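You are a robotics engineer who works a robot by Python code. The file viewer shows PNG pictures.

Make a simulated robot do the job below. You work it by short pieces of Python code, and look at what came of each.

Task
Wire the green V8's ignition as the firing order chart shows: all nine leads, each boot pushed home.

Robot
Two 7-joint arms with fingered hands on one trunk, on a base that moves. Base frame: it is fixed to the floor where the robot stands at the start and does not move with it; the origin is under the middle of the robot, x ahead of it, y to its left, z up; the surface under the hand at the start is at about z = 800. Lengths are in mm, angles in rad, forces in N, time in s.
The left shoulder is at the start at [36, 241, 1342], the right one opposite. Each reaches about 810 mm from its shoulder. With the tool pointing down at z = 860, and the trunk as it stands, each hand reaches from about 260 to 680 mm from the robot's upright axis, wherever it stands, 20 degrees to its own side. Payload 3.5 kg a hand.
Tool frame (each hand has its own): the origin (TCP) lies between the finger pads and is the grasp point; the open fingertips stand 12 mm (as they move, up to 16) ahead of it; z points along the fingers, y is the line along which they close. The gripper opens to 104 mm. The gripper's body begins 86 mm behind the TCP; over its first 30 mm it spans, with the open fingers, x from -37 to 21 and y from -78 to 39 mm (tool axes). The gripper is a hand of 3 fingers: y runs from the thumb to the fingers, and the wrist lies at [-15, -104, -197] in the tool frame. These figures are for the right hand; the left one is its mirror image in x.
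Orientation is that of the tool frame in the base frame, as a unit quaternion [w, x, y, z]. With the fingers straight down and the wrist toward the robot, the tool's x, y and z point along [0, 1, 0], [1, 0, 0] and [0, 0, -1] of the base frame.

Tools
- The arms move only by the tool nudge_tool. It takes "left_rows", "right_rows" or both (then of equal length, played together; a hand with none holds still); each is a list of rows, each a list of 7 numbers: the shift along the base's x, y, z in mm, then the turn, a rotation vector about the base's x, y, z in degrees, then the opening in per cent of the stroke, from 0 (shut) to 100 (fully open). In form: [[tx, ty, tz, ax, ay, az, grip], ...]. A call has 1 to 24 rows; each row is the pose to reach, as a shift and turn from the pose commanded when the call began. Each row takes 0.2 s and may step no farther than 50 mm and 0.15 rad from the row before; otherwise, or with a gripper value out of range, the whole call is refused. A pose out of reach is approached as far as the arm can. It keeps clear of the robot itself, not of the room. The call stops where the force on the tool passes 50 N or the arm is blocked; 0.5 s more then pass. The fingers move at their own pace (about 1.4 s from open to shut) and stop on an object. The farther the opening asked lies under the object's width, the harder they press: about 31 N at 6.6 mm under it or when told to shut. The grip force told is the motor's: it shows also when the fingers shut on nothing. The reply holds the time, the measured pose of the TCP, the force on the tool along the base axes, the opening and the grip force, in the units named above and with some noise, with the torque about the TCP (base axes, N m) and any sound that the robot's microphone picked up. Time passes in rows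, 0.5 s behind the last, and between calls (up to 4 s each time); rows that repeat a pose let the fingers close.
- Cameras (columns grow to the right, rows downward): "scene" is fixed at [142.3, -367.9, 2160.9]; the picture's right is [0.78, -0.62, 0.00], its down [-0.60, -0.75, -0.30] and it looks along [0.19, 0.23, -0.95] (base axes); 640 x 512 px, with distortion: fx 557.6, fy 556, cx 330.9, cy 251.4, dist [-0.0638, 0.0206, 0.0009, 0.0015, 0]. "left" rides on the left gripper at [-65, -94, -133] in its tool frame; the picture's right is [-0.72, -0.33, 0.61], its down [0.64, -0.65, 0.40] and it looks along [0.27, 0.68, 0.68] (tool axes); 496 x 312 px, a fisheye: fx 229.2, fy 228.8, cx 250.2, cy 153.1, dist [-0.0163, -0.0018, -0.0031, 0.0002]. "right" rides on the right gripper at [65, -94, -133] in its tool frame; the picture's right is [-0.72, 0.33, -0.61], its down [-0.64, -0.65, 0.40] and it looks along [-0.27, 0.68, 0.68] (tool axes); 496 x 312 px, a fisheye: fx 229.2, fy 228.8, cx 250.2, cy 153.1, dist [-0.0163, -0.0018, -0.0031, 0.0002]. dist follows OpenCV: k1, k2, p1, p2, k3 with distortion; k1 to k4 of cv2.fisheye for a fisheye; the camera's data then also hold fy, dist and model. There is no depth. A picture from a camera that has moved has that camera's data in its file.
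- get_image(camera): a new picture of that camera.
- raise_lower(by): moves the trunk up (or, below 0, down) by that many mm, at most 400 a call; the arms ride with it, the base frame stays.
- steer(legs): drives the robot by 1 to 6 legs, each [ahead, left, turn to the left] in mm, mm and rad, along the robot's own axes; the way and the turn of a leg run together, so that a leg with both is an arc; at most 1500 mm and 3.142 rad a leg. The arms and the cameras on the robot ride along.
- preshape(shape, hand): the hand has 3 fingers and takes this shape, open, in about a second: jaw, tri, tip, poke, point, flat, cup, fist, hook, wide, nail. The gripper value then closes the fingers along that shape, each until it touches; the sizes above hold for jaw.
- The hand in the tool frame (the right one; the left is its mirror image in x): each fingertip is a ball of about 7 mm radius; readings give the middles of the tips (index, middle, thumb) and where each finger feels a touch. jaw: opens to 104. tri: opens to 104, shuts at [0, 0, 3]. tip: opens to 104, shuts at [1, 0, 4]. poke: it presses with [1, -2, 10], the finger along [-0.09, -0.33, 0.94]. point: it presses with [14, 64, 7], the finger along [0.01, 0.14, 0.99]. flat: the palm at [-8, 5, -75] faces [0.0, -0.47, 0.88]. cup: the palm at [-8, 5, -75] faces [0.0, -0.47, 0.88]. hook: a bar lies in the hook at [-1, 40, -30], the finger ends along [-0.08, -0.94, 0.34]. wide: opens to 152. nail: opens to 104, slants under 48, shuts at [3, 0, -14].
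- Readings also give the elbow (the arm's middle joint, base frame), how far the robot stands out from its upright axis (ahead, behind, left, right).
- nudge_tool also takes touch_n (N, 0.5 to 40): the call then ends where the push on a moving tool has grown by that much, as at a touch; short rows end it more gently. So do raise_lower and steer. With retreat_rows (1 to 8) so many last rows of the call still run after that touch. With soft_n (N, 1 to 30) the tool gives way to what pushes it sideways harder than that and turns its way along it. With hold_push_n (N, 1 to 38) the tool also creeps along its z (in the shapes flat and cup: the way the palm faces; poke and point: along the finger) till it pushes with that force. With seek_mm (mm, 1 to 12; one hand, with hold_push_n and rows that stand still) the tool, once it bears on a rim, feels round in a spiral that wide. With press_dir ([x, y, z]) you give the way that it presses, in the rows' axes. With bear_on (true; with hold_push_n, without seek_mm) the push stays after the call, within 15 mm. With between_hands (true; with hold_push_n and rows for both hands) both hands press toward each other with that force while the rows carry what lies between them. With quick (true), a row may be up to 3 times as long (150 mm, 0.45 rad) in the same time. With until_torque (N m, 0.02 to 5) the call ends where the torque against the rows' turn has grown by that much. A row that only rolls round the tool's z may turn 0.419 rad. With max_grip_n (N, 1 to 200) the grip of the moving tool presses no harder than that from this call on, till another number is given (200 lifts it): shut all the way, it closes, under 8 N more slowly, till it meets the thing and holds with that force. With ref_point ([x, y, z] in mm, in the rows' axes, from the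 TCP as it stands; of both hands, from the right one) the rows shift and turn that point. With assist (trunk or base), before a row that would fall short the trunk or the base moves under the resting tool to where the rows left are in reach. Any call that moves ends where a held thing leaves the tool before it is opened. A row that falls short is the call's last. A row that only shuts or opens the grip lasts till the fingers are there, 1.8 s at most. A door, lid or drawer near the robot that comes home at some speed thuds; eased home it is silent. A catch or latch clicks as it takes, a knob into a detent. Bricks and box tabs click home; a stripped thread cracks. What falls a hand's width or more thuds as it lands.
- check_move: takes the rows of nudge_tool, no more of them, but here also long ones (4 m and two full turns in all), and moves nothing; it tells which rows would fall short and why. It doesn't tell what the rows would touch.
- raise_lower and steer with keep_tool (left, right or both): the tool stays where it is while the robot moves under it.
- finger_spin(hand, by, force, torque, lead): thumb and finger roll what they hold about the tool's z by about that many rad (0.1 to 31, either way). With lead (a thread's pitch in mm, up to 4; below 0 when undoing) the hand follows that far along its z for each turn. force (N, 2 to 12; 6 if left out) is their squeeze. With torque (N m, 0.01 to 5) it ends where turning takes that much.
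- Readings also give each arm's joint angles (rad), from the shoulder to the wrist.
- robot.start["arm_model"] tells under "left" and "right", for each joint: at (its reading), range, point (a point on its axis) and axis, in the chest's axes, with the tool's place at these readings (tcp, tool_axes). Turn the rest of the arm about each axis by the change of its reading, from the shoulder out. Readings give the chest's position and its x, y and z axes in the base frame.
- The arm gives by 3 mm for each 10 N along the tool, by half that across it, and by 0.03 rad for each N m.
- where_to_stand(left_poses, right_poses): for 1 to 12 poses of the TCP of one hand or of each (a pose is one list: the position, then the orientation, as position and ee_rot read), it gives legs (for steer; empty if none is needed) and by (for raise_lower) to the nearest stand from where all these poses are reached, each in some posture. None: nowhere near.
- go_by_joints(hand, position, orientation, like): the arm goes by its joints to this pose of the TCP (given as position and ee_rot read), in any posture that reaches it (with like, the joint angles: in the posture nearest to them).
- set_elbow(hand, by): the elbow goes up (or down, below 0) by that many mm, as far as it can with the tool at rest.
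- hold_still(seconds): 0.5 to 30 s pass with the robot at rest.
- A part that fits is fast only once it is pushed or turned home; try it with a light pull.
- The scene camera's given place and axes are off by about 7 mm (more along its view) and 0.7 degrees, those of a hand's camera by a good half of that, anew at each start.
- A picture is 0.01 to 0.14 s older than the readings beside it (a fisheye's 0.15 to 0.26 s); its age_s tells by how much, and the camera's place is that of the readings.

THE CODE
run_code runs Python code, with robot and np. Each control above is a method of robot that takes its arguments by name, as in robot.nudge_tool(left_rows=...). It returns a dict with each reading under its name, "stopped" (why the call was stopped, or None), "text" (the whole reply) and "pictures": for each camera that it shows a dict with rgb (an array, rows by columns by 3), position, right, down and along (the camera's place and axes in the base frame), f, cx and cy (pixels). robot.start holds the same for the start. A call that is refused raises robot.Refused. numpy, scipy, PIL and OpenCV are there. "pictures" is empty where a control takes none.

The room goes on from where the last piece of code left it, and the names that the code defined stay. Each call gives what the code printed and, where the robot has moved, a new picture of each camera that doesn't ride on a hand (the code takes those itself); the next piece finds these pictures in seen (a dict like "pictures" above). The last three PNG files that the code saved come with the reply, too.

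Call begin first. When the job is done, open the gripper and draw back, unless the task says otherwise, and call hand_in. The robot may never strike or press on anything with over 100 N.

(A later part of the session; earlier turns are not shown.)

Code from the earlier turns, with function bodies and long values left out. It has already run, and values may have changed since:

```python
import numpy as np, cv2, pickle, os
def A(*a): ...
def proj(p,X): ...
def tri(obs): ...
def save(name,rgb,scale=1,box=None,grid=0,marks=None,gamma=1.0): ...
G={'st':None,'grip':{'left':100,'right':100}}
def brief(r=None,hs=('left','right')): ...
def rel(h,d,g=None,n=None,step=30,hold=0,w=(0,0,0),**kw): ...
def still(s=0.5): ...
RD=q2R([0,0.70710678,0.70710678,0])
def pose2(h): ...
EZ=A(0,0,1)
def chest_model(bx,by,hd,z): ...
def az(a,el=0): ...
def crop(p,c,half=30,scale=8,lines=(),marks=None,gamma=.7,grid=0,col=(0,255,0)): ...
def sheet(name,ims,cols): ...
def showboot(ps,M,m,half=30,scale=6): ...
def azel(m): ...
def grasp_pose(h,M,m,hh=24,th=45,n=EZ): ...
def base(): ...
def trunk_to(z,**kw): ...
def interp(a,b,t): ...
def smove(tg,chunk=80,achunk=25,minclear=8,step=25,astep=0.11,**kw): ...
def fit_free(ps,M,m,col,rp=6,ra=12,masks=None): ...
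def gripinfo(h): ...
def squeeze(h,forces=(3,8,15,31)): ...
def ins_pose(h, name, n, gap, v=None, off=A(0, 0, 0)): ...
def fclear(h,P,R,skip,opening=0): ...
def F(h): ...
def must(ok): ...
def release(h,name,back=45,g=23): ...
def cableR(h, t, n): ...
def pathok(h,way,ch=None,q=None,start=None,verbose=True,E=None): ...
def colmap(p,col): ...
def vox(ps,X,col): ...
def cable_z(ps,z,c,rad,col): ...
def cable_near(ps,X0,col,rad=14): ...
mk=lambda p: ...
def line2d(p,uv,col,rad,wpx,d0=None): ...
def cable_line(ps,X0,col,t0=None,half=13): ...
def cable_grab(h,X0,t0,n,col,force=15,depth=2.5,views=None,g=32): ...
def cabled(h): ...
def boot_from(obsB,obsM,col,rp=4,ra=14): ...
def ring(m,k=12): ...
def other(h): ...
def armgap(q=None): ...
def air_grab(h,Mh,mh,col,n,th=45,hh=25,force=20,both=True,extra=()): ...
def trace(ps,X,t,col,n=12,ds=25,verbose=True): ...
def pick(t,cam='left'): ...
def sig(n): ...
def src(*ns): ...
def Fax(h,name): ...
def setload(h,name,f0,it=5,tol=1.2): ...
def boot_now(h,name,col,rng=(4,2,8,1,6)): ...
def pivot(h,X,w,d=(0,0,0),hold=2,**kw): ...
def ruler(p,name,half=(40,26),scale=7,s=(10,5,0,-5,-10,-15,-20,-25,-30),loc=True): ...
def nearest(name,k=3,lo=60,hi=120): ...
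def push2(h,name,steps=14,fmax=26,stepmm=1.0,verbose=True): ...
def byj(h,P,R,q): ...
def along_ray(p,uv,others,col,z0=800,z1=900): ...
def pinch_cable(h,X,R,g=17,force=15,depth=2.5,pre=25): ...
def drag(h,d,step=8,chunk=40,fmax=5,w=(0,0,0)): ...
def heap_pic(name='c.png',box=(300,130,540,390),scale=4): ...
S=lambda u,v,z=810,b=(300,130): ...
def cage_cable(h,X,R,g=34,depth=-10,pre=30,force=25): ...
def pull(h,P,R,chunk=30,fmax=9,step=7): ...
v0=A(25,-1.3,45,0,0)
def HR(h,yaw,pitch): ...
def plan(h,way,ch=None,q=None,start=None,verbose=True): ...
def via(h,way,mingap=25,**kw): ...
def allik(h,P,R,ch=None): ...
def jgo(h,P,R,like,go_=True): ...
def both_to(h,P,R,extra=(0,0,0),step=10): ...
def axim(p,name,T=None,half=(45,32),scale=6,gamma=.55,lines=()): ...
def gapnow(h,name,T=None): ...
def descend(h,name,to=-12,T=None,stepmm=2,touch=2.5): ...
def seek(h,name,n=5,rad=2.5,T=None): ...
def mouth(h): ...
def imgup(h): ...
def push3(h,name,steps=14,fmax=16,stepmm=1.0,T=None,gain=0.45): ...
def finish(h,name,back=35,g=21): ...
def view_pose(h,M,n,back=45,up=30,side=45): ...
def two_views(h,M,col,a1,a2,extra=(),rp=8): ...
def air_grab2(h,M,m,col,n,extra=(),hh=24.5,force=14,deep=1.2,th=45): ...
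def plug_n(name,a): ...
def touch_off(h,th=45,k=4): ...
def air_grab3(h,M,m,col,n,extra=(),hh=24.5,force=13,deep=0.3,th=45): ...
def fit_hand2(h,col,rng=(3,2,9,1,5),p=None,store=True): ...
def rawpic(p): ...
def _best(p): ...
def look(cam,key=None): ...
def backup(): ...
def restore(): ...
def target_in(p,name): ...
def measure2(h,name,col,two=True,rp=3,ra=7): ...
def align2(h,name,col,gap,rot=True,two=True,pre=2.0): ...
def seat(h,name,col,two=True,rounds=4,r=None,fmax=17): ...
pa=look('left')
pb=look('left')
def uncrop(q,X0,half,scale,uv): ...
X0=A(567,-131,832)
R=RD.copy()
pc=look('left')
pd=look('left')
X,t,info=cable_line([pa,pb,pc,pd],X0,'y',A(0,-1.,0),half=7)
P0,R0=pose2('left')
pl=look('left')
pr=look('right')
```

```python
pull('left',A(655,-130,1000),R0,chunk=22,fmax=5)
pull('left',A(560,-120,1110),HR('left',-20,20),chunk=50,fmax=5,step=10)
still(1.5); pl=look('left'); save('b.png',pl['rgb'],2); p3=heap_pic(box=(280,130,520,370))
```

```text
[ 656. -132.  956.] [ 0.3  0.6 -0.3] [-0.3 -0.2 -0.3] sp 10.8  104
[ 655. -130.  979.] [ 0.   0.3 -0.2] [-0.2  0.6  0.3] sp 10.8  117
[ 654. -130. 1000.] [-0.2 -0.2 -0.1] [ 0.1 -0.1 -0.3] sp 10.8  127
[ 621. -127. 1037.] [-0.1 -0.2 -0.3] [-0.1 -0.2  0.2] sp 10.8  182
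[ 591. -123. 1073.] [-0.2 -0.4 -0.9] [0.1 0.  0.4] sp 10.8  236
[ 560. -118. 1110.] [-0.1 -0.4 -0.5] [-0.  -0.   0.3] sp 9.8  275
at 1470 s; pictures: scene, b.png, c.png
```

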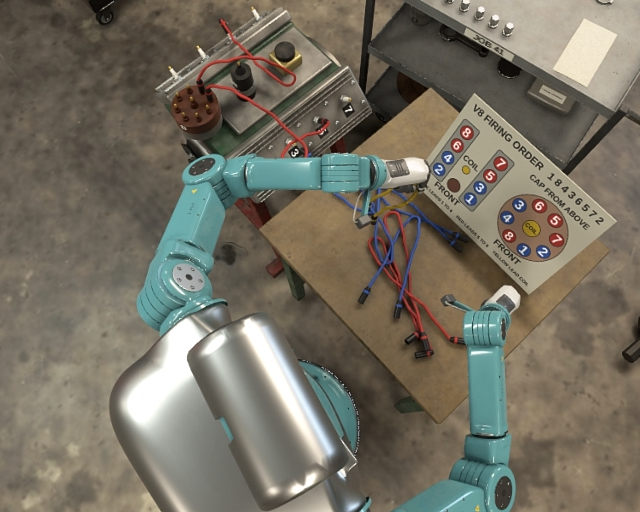

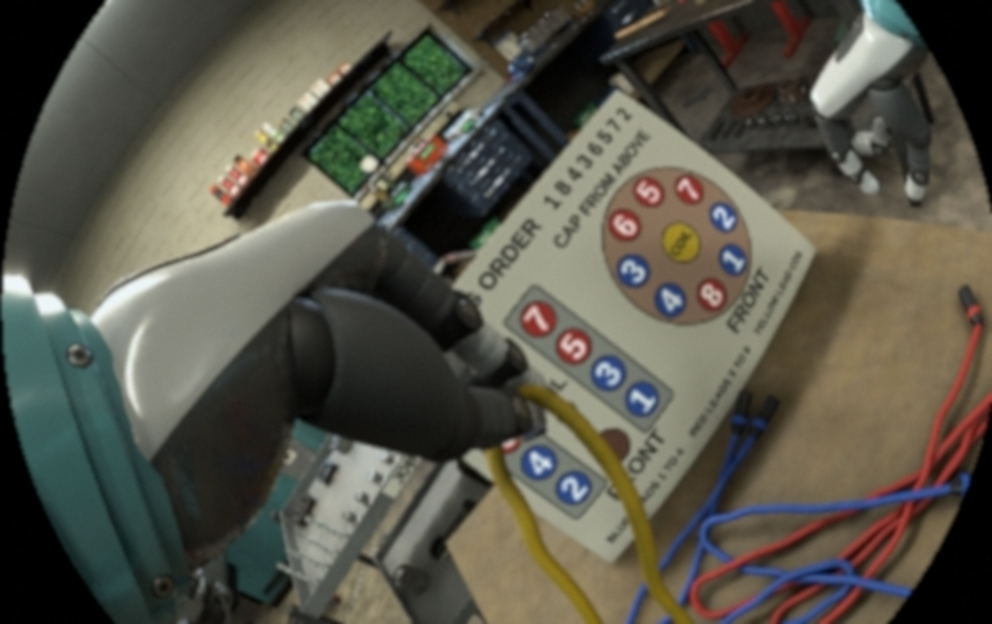

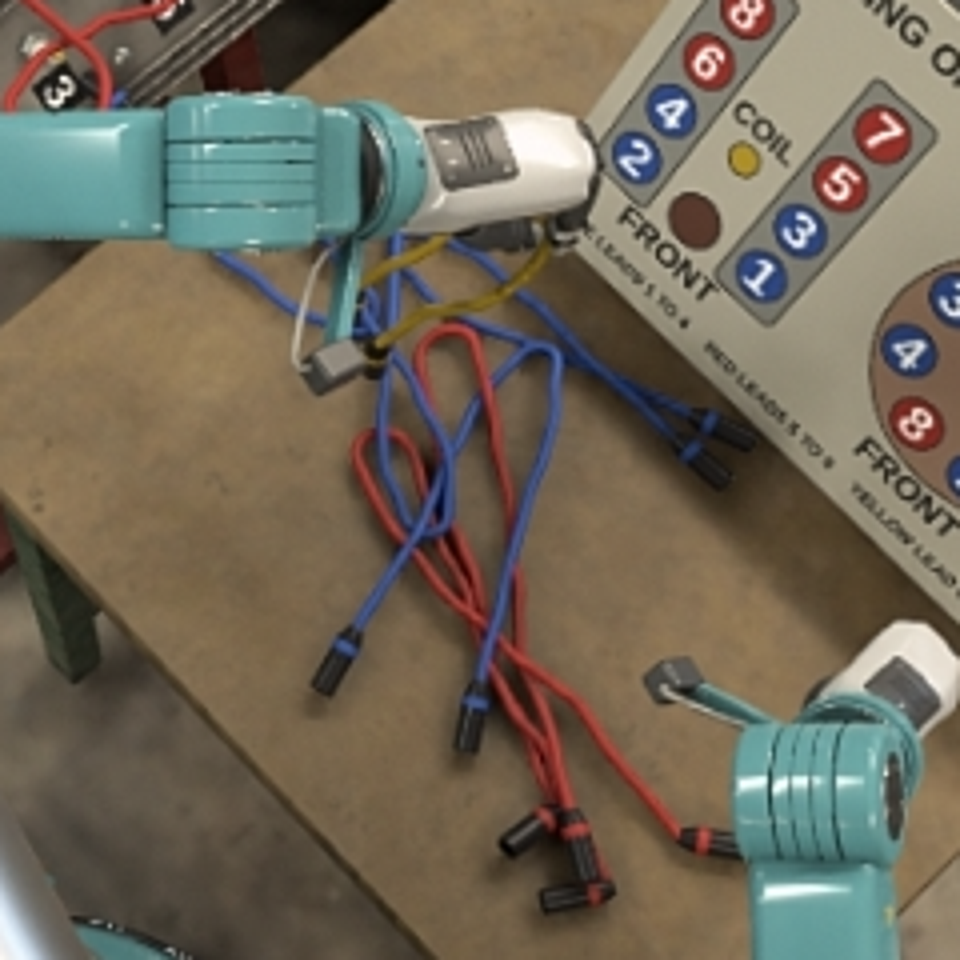

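```python
via('left',[(A(560,-200,1070),HR('left',-45,40))],step=10,astep=0.06)
Pv,Rv=view_pose('right',A(530,-200,880),az(215),back=110,up=60,side=90)
print(allik('right',Pv,Rv)[:2])
via('right',[(Pv+A(0,-40,20),interp(pose2('right'),(Pv,Rv),.5)[1]),(Pv,Rv)])
still(1.5); pr=look('right'); pl=look('left'); save('a.png',pr['rgb'],2); save('b.png',pl['rgb'],2); p3=heap_pic(box=(280,130,520,370)); brief()
```

```text
left path: margin 0.52 clear 271 armgap 138 [ 0.7  0.8 -0.8  1.9  1.  -0.4  0. ]
[(array([ 0.88,  0.59, -1.1 ,  1.64,  1.6 , -0.82, -1.83]), 0.87, 194, 178), (array([ 1.14,  0.65, -1.47,  1.64, -1.29,  0.59,  1.25]), 0.87, 194, 178)]
right path: margin 0.50 clear 194 armgap 159 [ 1.2  0.7 -1.5  1.6  1.9 -0.6 -1.9]
L [ 558.8 -202.  1069.3] F [-0.5, -0.4, -0.2] T [-0.03, -0.02, -0.01] w 0.2 gf 21.9 q [0.709, 0.81, -0.831, 1.857, 0.981, -0.361, 0.017]
R [ 488.  -337.9  965. ] F [-0.1, 0.2, 0.6] T [-0.01, -0.01, -0.04] w 29.2 gf 0.0 q [1.829, 0.353, -2.541, 1.642, 0.934, 0.393, -0.431]
  t 1484.0 stopped None base [14.8, -306.2, -0.022] chest [34.2, -303.9, 1299.2] {'left_mean force': [-0.1, -0.16, -0.5], 'right_mean force': [0.02, 0.35, 0.14]}
at 1484 s; pictures: scene, a.png, b.png, c.png
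```

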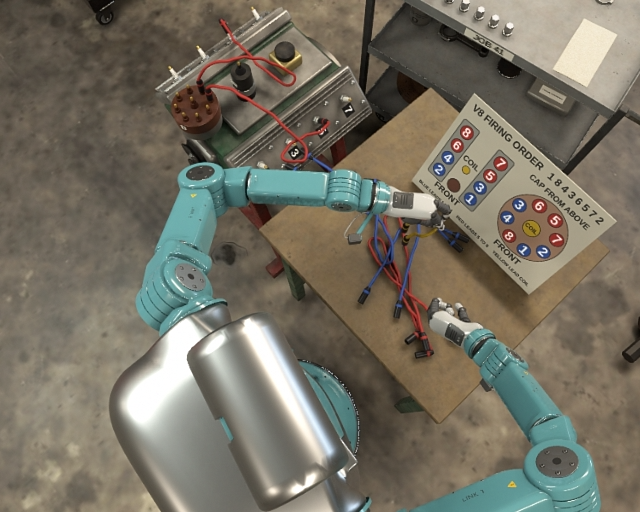

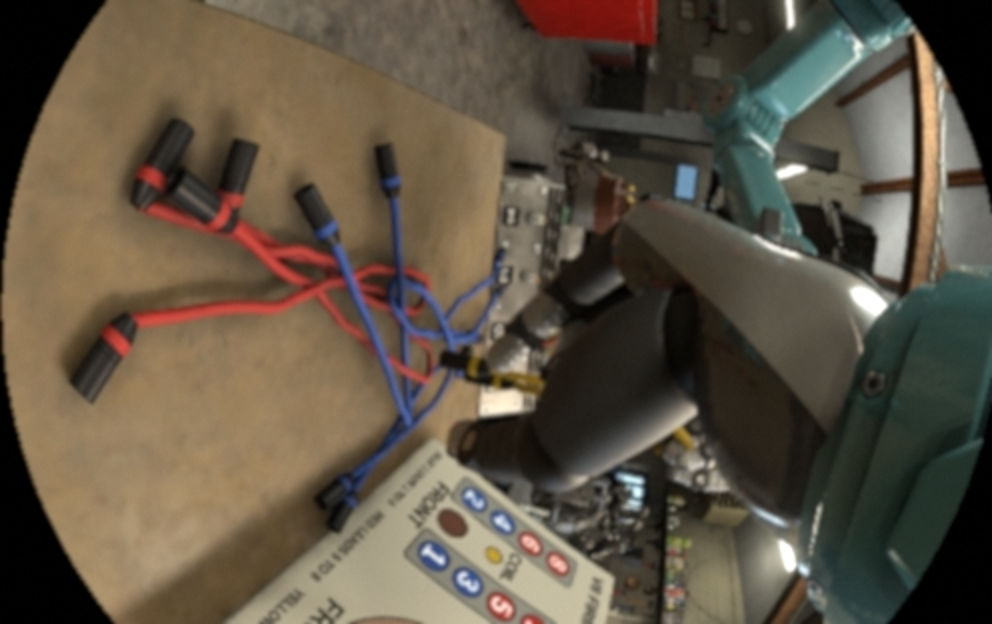

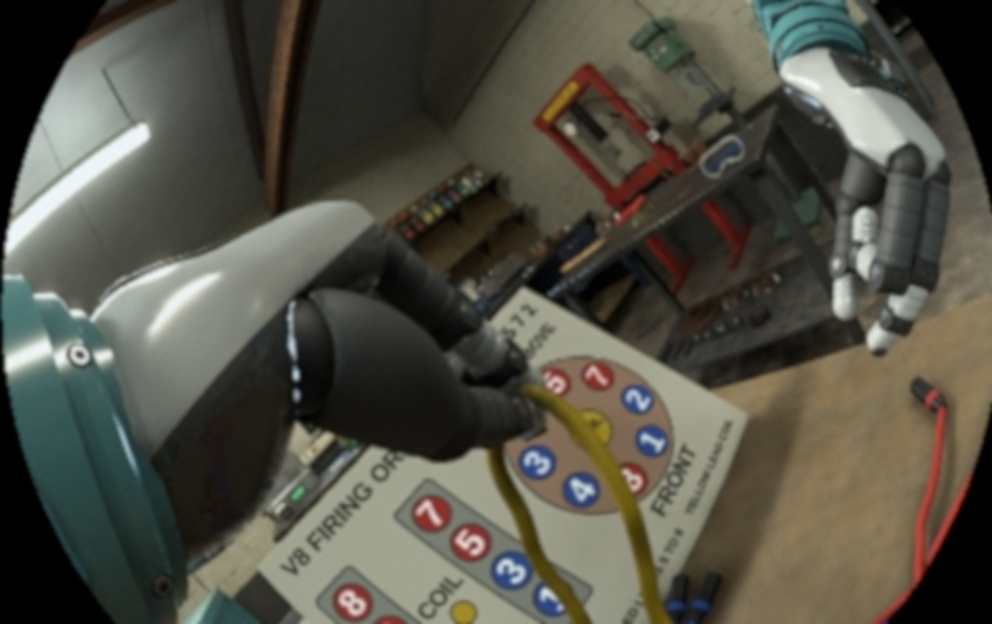

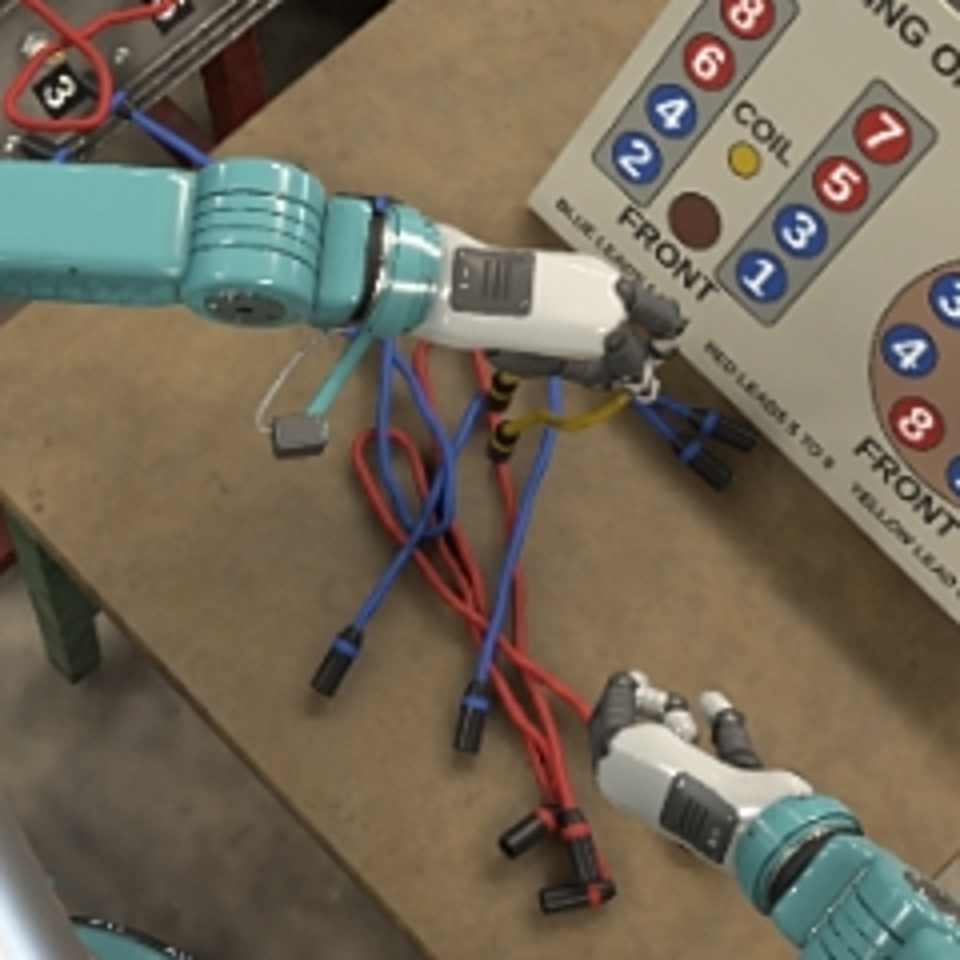

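```python
B,res=tri([(pr,A(473,368)/2-.5),(p3,A(280+503/4-.5,130+442/4-.5))]); print(B,res.round(1))
rel('left',(0,0,45),n=6); B=B+A(0,0,45)
P,R=pose2('right')
Pv,Rv=view_pose('right',B-EZ*30,az(240),back=90,up=50,side=60)
jgo('right',Pv,Rv,A(.9,.6,-1.3,1.3,-1,1,.3))
via('right',[view_pose('right',B-EZ*30,az(245))]); still(1.5); pa=look('right')
via('right',[view_pose('right',B-EZ*30,az(200),back=70)]); via('right',[view_pose('right',B-EZ*30,az(155),back=60,up=15)]); still(.7); pb=look('right'); print(armgap())
sheet('a.png',[crop(q,proj(q,B)[0],55,5,marks=[proj(q,B)[0]]) for q in (pa,pb)],2)
```

```text
[ 538.92 -155.65  891.62] [[-0.1 -1.2]
 [ 1.5 -0.8]]
right joint path clear 192 armgap 89 tcp box [ 490. -336.  965.] [ 545. -202. 1056.]
[1.25, 0.14, -1.36, 0.784, -0.958, 1.211, 0.585]
right path fails in leg 0 [ 560. -218.  964.] [ 1.3  -0.28 -1.33  0.05 -0.93  1.44  0.26]
Traceback (most recent call last):
  File "code213", line 6, in <module>
    via('right',[view_pose('right',B-EZ*30,az(245))]); still(1.5); pa=look('right')
    ~~~^^^^^^^^^^^^^^^^^^^^^^^^^^^^^^^^^^^^^^^^^^^^^^
Halt: no path
at 1489 s; pictures: scene
```

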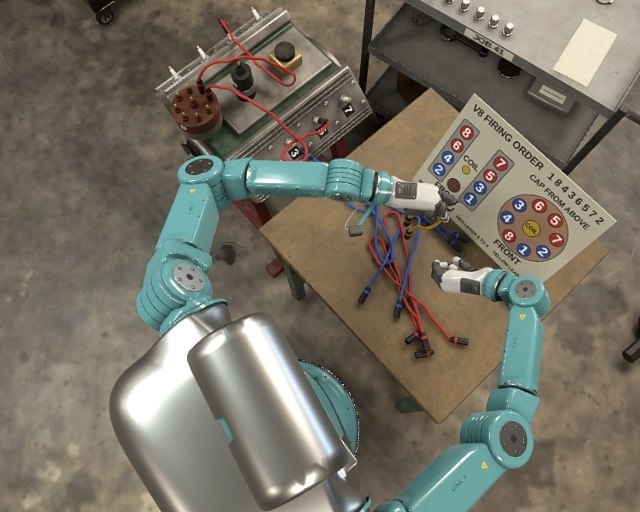

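```python
P,R=pose2('right'); via('right',[(P+A(-60,-150,40),R)])
trunk_to(1400)
Pl,Rl=pose2('left'); print(Pl); d=A(-120,-130,0); B=B+A(0,0,G['st']['chest position'][2]-1299)+d
via('left',[(Pl+d,Rl)],step=10)
via('right',[view_pose('right',B-EZ*30,az(245),back=80)]); via('right',[view_pose('right',B-EZ*30,az(245))]); still(2.5); pa=look('right'); print(armgap())
print(plan('right',[view_pose('right',B-EZ*30,az(200),back=70),view_pose('right',B-EZ*30,az(160),back=60,up=0)]))
p3=look('scene')
sheet('a.png',[crop(pa,proj(pa,B)[0],55,5,marks=[proj(pa,B)[0]]),crop(p3,proj(p3,B)[0],27,10,marks=[proj(p3,B)[0]])],2)
```

```text
right path: margin 0.71 clear 219 armgap 165 [ 1.2  0.7 -1.3  1.4 -0.9  1.2  0.7]
[ 559.09 -200.22 1214.94]
left path: margin 0.25 clear 338 armgap 126 [ 0.5  0.4 -0.8  2.3  0.3 -0.9  0.4]
right path: margin 0.75 clear 294 armgap 133 [ 1.   0.6 -1.3  1.5 -1.1  1.2  0.7]
right path: margin 0.81 clear 291 armgap 122 [ 1.   0.5 -1.3  1.4 -1.1  1.2  0.7]
  off right 4.1 mm 0.5 deg
(120, 'palm', 'wrist')
right path fails in leg 1 [ 352. -322. 1045.] [-0.45 -0.38 -0.27  2.25 -2.84  1.11  1.23]
None
at 1508 s; pictures: scene, a.png
```

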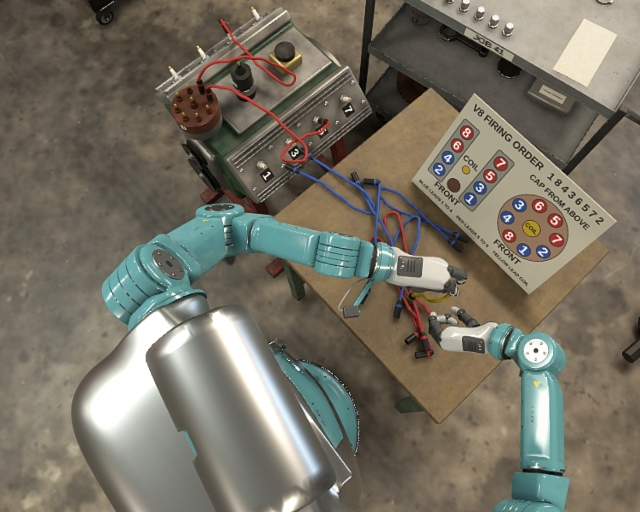

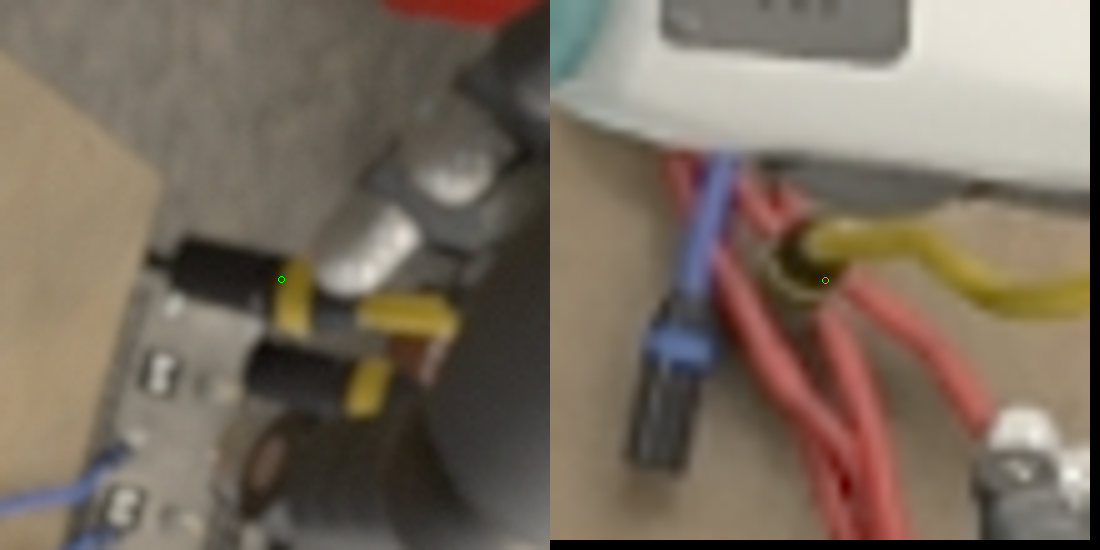

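```python
via('right',[view_pose('right',B-EZ*30,az(185),back=55,up=10,side=35)]); still(.7); pb=look('right'); print(armgap())
B2,res=tri([(pa,uncrop(pa,B,(55,55),5,(292,298))),(p3,uncrop(p3,B,(27,27),10,(810,268)))]); print(B2,res.round(1))
M,m,s=fit_free([pa,pb],B2-EZ*30.5,-EZ,'y',rp=5,ra=10); print(M,azel(m),s)
sheet('a.png',showboot([pa,pb],M,m,40,6),2)
```

```text
right path: margin 0.07 clear 281 armgap 95 [ 0.1  0.4 -0.8  2.2 -2.8  1.   2.2]
(95, 'cam', 'wrist')
[ 444.29 -365.42 1069.4 ] [[  0.4   9.1]
 [-15.3  20.8]]
[ 438.81 -359.35 1044.27] (104.6, -76.1) 7.0964731372386165
at 1514 s; pictures: scene, a.png
```

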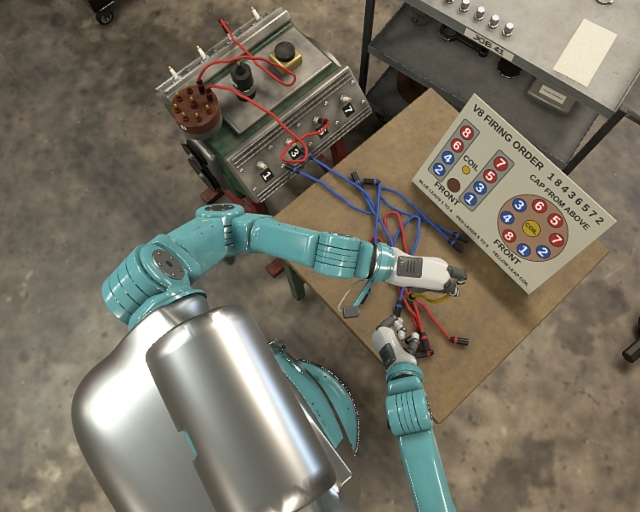

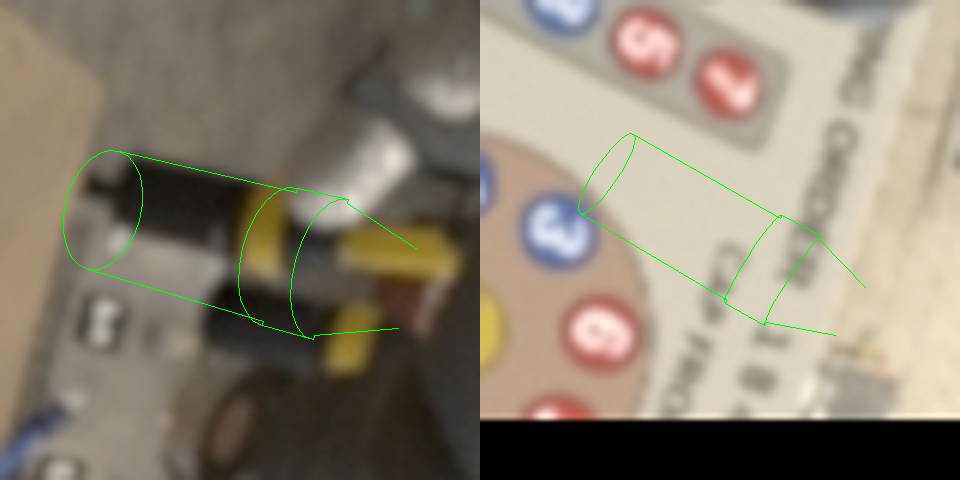

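```python
B2,res=tri([(pa,uncrop(pa,B,(55,55),5,(292,298))),(p3,uncrop(p3,B,(27,27),10,(260,268)))]); print(B2,res.round(1))
M,m,s=fit_free([pa,pb],B2-EZ*30.5,-EZ,'y',rp=5,ra=10); print(M,azel(m),s)
sheet('a.png',showboot([pa,pb],M,m,40,6),2)
```

```text
[ 420.63 -281.01 1038.67] [[-0.  -0.7]
 [ 0.8 -1.2]]
[ 419.87 -281.51 1010.45] (278.6, -83.6) 30.12097410688028
at 1514 s; pictures: a.png
```

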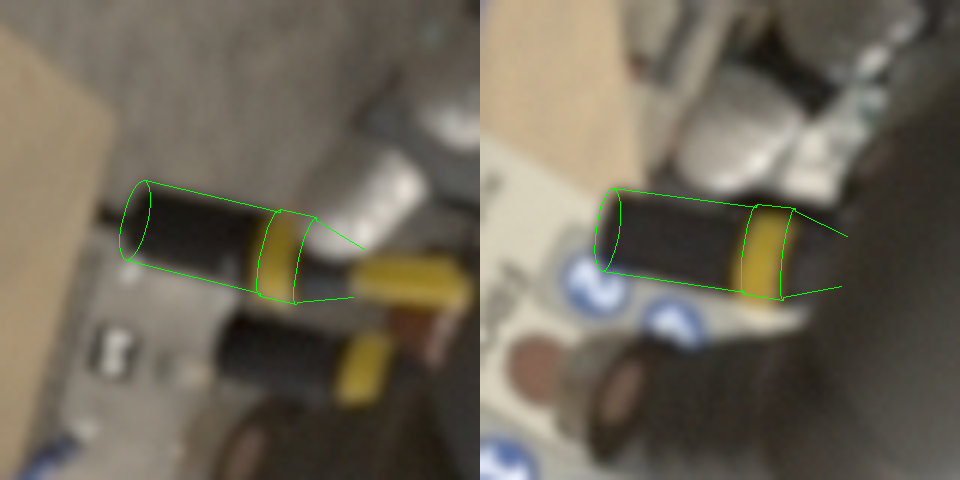

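```python
for a in range(165,256,15):
    P_,R_=ins_pose('right','c0',az(a),-17,v0); out=[]
    for by,zt in ((480,1450),(560,1450),(480,1400)):
        ch=chest_model(10,by,0,zt); r=allik('right',P_,R_,ch); out.append(None if not r else (r[0][1],r[0][2],r[0][0][4:].round(1).tolist()))
    print(a,fclear('right',P_,R_,'c0'),fclear('right',P_,R_,'c0',6),out)
Pg,Rg=grasp_pose('right',M,m,hh=25,th=45,n=az(225))
via('right',[(Pg+az(225)*60+A(0,0,10),Rg)]); print(G['st']['right_joint angles'])
v=air_grab3('right',M,m,'y',az(225),extra=[pa,pb]); print(armgap())
```

```text
165 (15.0, 'c2') (11.1, 'c2') [(0.54, 52, [-0.5, -1.0, 0.3]), (0.45, 52, [-0.5, -0.8, 0.3]), (0.36, 52, [-0.4, -1.1, 0.2])]
180 (14.1, 'c2') (10.7, 'c2') [(0.53, 50, [-0.4, -0.7, 0.1]), (0.48, 50, [-0.4, -0.5, 0.2]), (0.35, 50, [-0.2, -0.8, 0.0])]
195 (15.0, 'c2') (13.4, 'c2') [(0.58, 50, [-0.2, -0.4, -0.1]), (0.56, 50, [-2.1, 0.4, 1.6]), (0.39, 50, [0.0, -0.5, -0.2])]
210 (15.0, 'c7') (11.1, 'c7') [(0.66, 52, [0.9, -0.2, -1.2]), (0.66, 52, [-0.3, 0.1, 0.1]), (0.48, 52, [0.2, -0.2, -0.4])]
225 (12.4, 'c5') (8.1, 'c5') [(0.79, 50, [-1.5, 0.6, 0.9]), (0.8, 50, [-1.2, 0.7, 0.6]), (0.6, 50, [1.7, -0.5, -2.0])]
240 (6.9, 'c5') (2.7, 'c5') [(0.95, 50, [-1.3, 0.9, 0.6]), (0.96, 50, [-1.2, 1.0, 0.4]), (0.76, 50, [-1.3, 0.9, 0.8])]
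255 (2.8, 'c5') (-2.6, 'c5') [(0.84, 52, [-1.2, 1.2, 0.4]), (0.82, 52, [-0.8, 1.0, 0.1]), (0.84, 52, [-1.2, 1.2, 0.6])]
right path: margin 0.36 clear 283 armgap 104 [ 0.8  0.6 -1.2  1.9 -1.8  0.9  1.5]
[0.85, 0.681, -1.299, 1.936, -1.719, 0.801, 1.473]
right path: margin 0.65 clear 276 armgap 103 [ 0.9  0.6 -1.3  1.9 -1.7  0.8  1.5]
boot [ 419.4 -280.9 1010.3] (252.3, -86.9) score 32.2 in tool [25.3  1.  44.1 -1.3  3.7]
4 right w 8.7 gf 3.8 tips [[0.6, 9.4, 3.9], [-9.1, -4.0, -50.7], [-0.2, -17.0, 3.6]] touch [[2.1, 3.8, 3.8], None, [0.8, -11.3, 1.7]]
touch offset 1.4937630752565818 15.325
4 right w 11.4 gf 4.1 tips [[0.9, 12.2, 4.3], [-7.6, -3.1, -53.5], [-1.0, -14.7, 2.5]] touch [[1.4, 7.6, 4.0], None, [0.2, -9.0, 2.7]]
touch offset 0.4772970773009195 16.1
13 right w 10.4 gf 12.6 tips [[0.9, 12.2, 4.3], [-9.1, -2.9, -57.3], [-0.4, -14.7, 2.9]] touch [[0.6, 7.7, 4.3], None, [0.4, -9.6, 2.6]]
(0.2916815472394509, 17.0)
right in hand: hh,off,theta,y,yaw [24.65 -2.01 42.23  0.04 -1.  ] score 29.6 touch [[0.8, 7.3, 4.1], None, [-0.3, -8.6, 2.4]] 
(78, 'palm', 'wrist')
at 1535 s; pictures: scene, a.png
```

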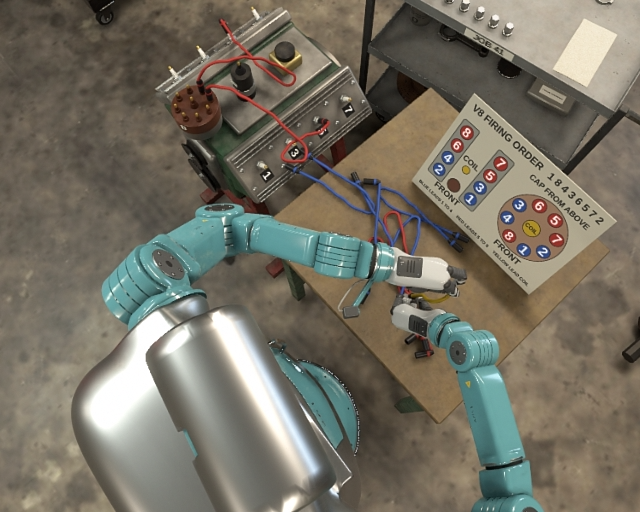

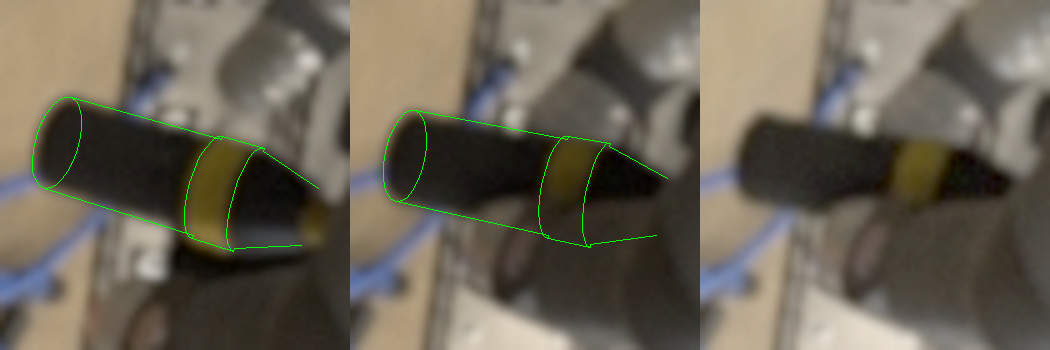

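```python
fit_hand2('right','y')
r=rel('left',(0,0,0),g=0,hold=3,max_grip_n=3); cabled('left')
for i in range(9):
    r=rel('left',(0,0,4.5),hold=2); print(F('left').round(1),F('right').round(1),r['right_grip_force'],end=' '); cabled('left')
    if np.linalg.norm(F('left'))>3.0: break
still(.5); M,m,p=fit_hand2('right','y'); pl=look('left'); save('a.png',p['rgb'],2); save('b.png',pl['rgb'],2)
```

```text
right hold [25.  -0.6 40.7 -0.9 -0.1] gf 13.0
left tip spread 11.3 gf 3.4
[-0.3  0.4 -1.2] [ 0.  -0.1  0.6] 13.0 left tip spread 12.5 gf 2.9
[-0.4  0.8 -3. ] [ 0.1 -0.4  2.5] 13.2 left tip spread 11.1 gf 3.4
right hold [24.8 -0.7 38.6 -1.  -0.1] gf 12.9
at 1539 s; pictures: scene, a.png, b.png
```

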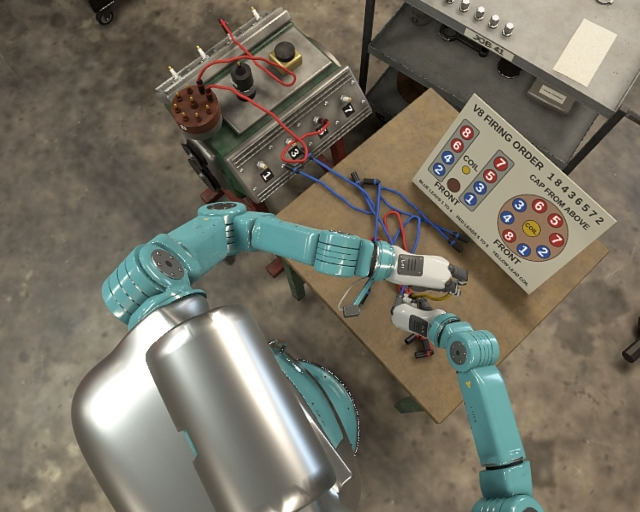

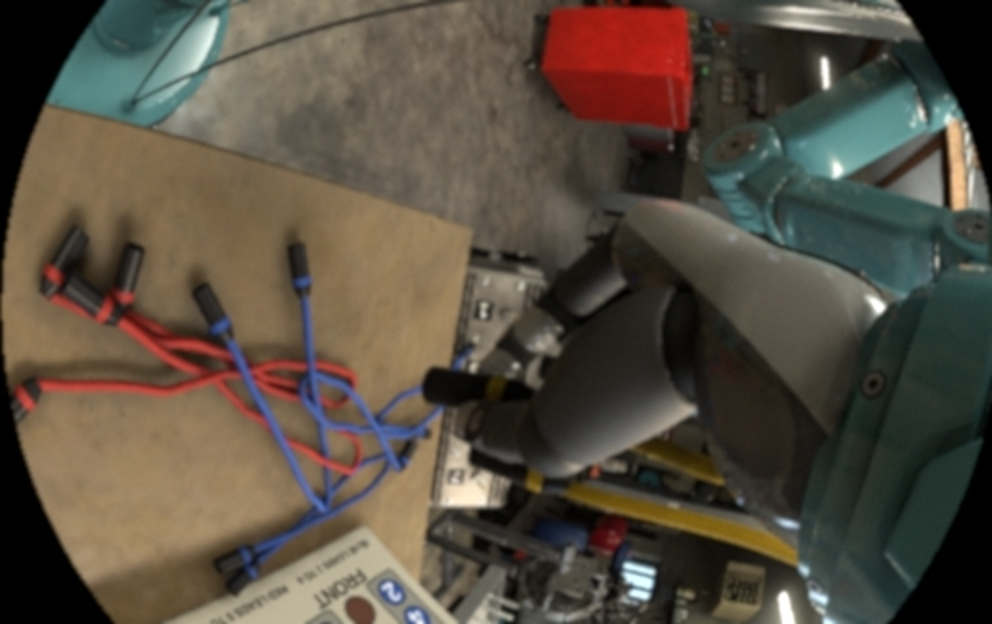

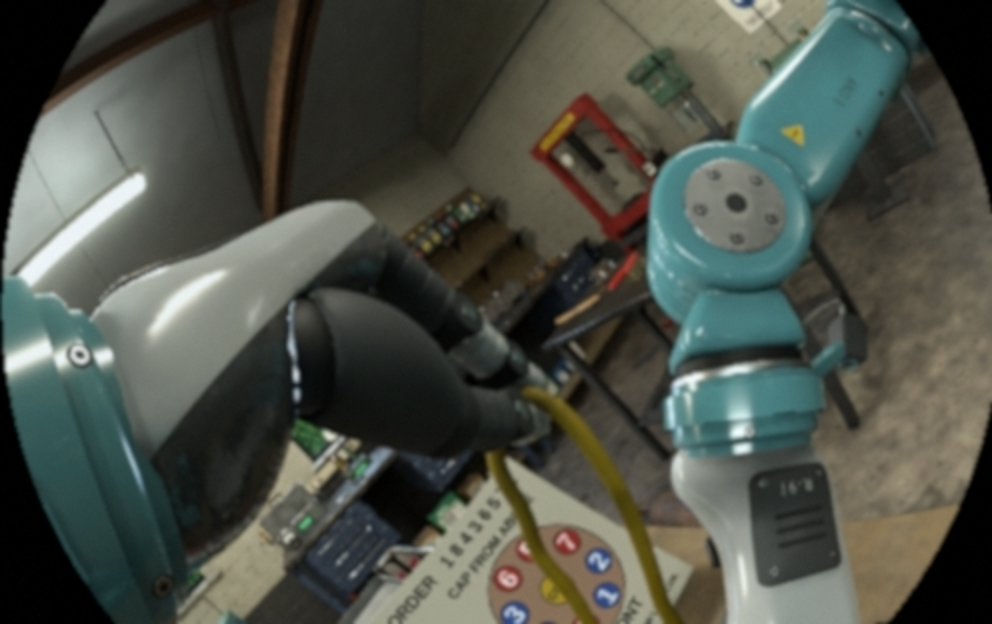

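```python
rel('left',(0,0,-5),hold=1)
r=rel('left',(0,0,0),g=5,hold=3,max_grip_n=200); cabled('left')
for i in range(10):
    r=rel('left',(0,0,4.5),hold=2); print(F('left').round(1),F('right').round(1),r['right_grip_force'],end=' '); cabled('left')
    if np.linalg.norm(F('left'))>3.0: break
still(.5); M,m,p=fit_hand2('right','y'); pl=look('left'); save('a.png',p['rgb'],2); save('b.png',pl['rgb'],2)
```

```text
left tip spread 20.9 gf 0.1
[-0.5  0.5 -2.1] [ 0.1 -1.   1.4] 13.0 left tip spread 20.9 gf 0.0
[-0.7  1.  -3.9] [ 0.2 -1.5  3.3] 13.2 left tip spread 20.9 gf 0.1
right hold [24.9 -0.6 37.8 -1.  -0.1] gf 12.5
at 1546 s; pictures: scene, a.png, b.png
```

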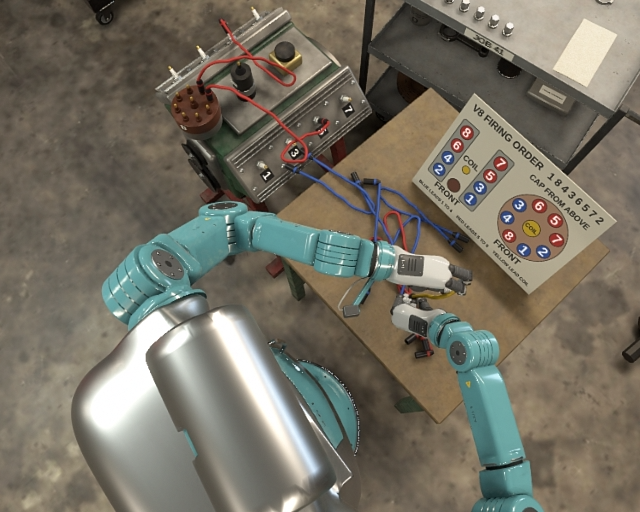

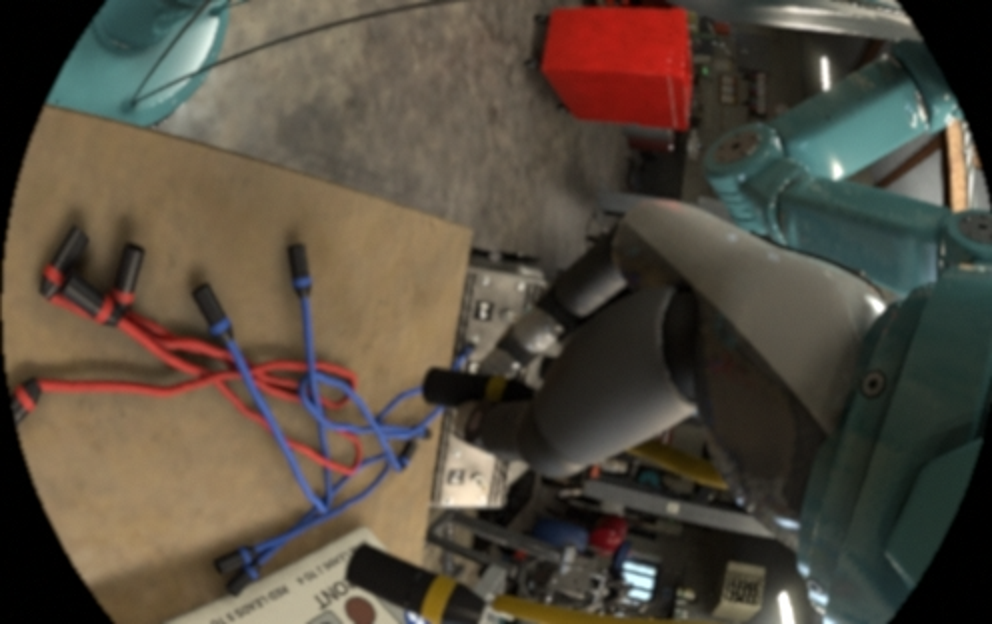

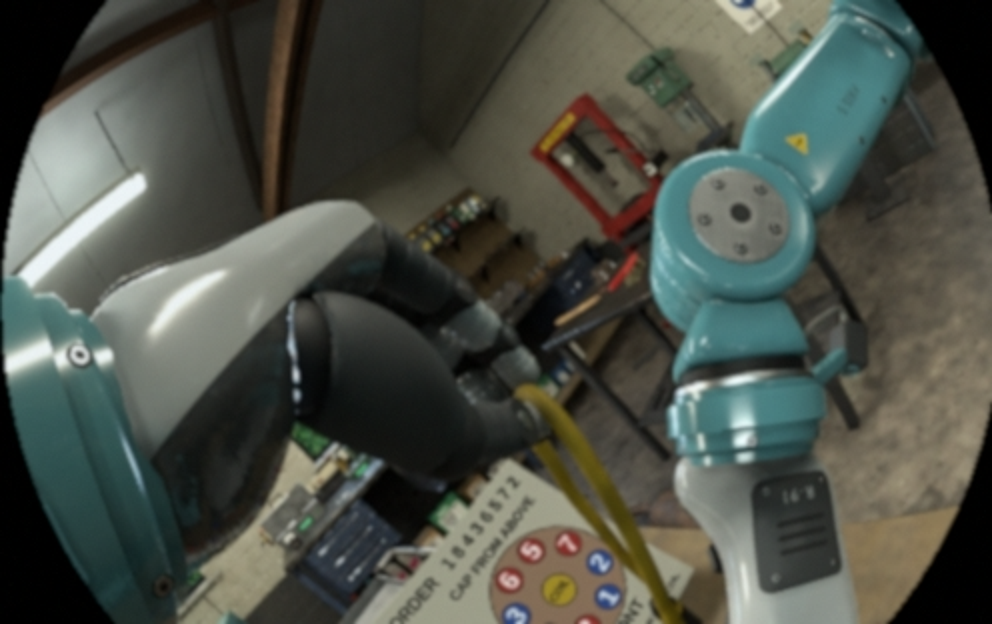

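```python
rel('left',(0,0,-16),n=3,hold=1); print(F('left'))
squeeze('left',(20,)); cabled('left')
rel('left',(-10,60,-18),n=10,hold=2); print(F('left'),F('right'),armgap())
still(1.5); M,m,p=fit_hand2('right','y'); pl=look('left'); p3=look('scene'); save('a.png',p['rgb'],2); save('b.png',pl['rgb'],2); save('c.png',p3['rgb'],5,(320,190,520,370)); brief()
```

```text
[-0.1 -0.3  0.1]
20 left w 0.0 gf 19.8 tips [[-7.3, 7.7, 6.2], [11.2, 1.3, 2.8], [0.2, -10.3, 3.6]] touch None
left tip spread 14.8 gf 19.8
[-0.52  0.37  0.6 ] [0.22 0.13 0.38] (101, 'palm', 'wrist')
right hold [25.4 -0.8 39.6 -1.3 -0.4] gf 13.2
L [ 428.4 -271.4 1194.6] F [-0.5, 0.3, 0.9] T [-0.02, 0.05, -0.01] w 0.0 gf 20.1 q [0.36, 0.642, -0.665, 2.334, 0.407, -0.754, 0.363]
R [ 416.3 -281.8 1036.8] F [0.3, 0.7, 0.0] T [0.02, 0.06, 0.0] w 10.5 gf 13.2 q [0.892, 0.489, -1.295, 1.693, -1.681, 0.824, 1.398]
  t 1557.7 stopped None base [14.8, -306.2, -0.022] chest [18.9, -305.2, 1400.8] {'left_mean force': [-0.08, -0.18, 0.39], 'right_mean force': [0.22, 0.25, -0.01], 'right_touch': [[1.1, 7.1, 4.5], None, [-0.1, -9.2, 2.8]]}
at 1558 s; pictures: scene, a.png, b.png, c.png
```

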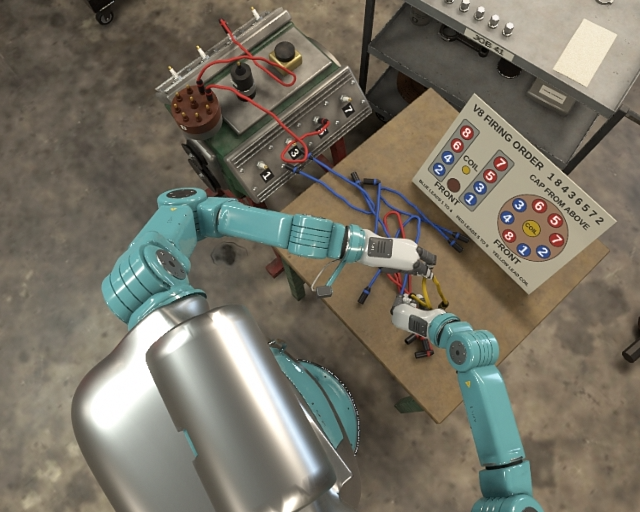

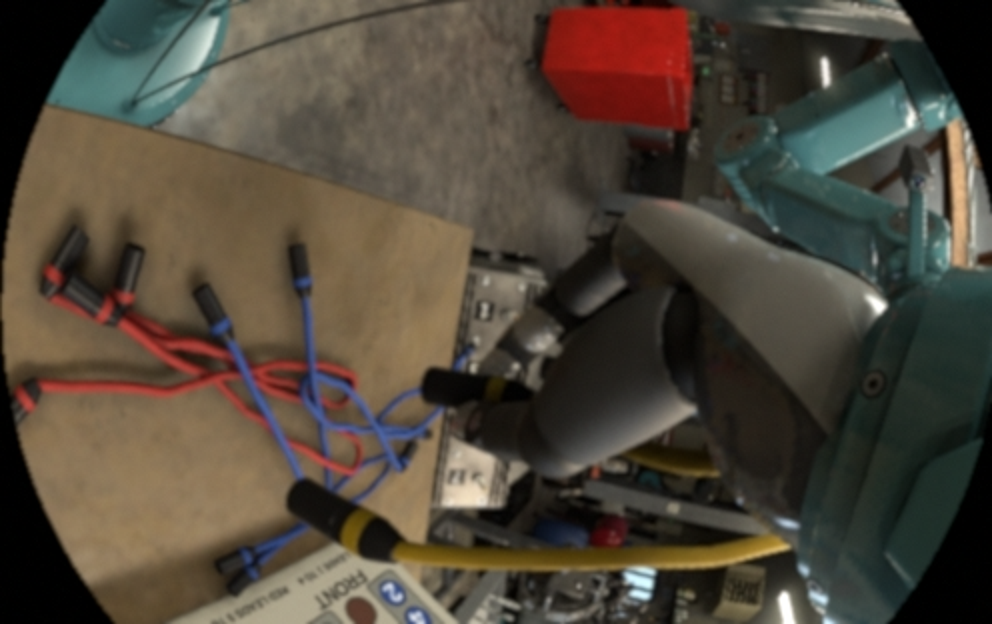

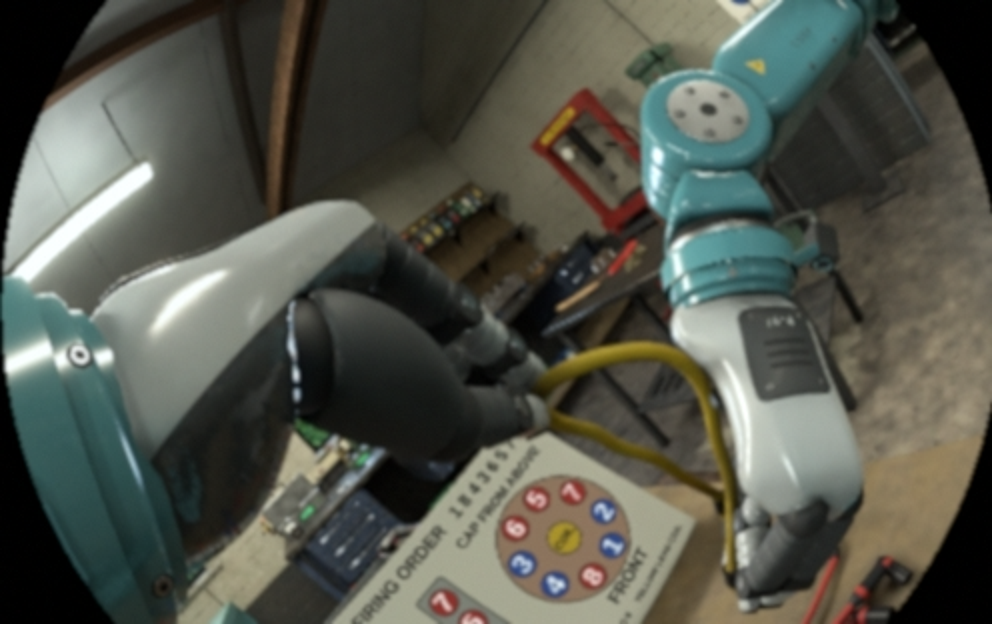

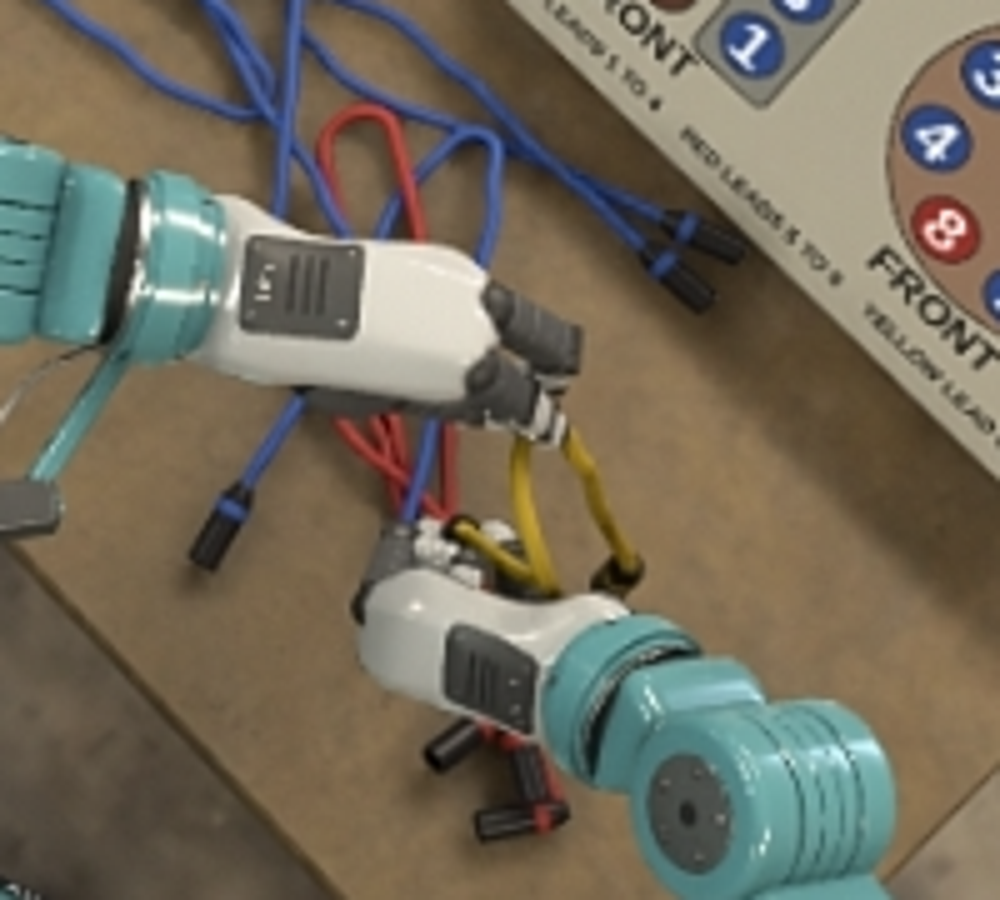

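```python
Pl,Rl=pose2('left'); RL=HR('left',-55,52)
via('left',[(Pl,RL)],astep=0.04); print(F('left'),F('right'))
Pl,Rl=pose2('left'); Pr,Rr=pose2('right'); b=base(); d=A(b[0]+335-Pr[0],b[1]-45-Pr[1],0); print(d)
ql=plan('left',[(Pl+d,Rl)]); qr=plan('right',[(Pr+d,Rr)])
if ql and qr:
    must(smove({'left':(Pl+d,Rl,None),'right':(Pr+d,Rr,None)},step=10)); gripinfo('right'); print(F('left'),armgap())
    trunk_to(1510); gripinfo('right'); brief()
still(1); M,m,p=fit_hand2('right','y'); save('a.png',p['rgb'],2)
```

```text
left path: margin 0.33 clear 334 armgap 108 [ 0.4  0.8 -0.8  2.2  0.6 -0.2  0.2]
[-0.3 -0.2  0.1] [0.9 0.1 0.5]
[-66.66 -69.17   0.  ]
left path: margin 0.16 clear 346 armgap 67 [ 0.2  0.5 -0.8  2.4  0.3 -0.5  0.2]
right path: margin 0.49 clear 273 armgap 140 [ 0.8  0.8 -1.3  2.  -1.7  0.8  1.4]
right w 10.5 gf 13.4 tips [[1.1, 11.2, 3.7], [-7.3, -1.5, -58.7], [-0.4, -14.7, 2.9]] touch [[0.7, 6.7, 4.0], None, [-0.5, -8.7, 2.5]]
[-0.5 -0.4  1.2] (108, 'palm', 'wrist')
right w 10.5 gf 13.8 tips [[1.1, 11.2, 3.7], [-7.3, -1.5, -58.7], [-0.4, -14.7, 2.9]] touch [[1.6, 6.4, 4.1], None, [0.3, -9.7, 2.7]]
L [ 362.5 -344.  1306.1] F [0.3, 0.1, 0.7] T [0.02, 0.05, 0.02] w 0.0 gf 19.9 q [0.19, 0.518, -0.766, 2.33, 0.335, -0.487, 0.199]
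R [ 350.2 -352.3 1145.2] F [-0.3, 0.8, -0.7] T [-0.01, 0.06, 0.01] w 10.5 gf 13.8 q [0.567, 0.71, -1.038, 1.991, -1.78, 0.939, 1.37]
  t 1565.2 stopped None base [14.8, -306.2, -0.022] chest [11.4, -304.1, 1509.8] {'right_touch': [[1.6, 6.4, 4.1], None, [0.3, -9.7, 2.7]]}
right hold [25.5 -0.8 40.  -1.3 -0.7] gf 12.7
at 1567 s; pictures: scene, a.png
```

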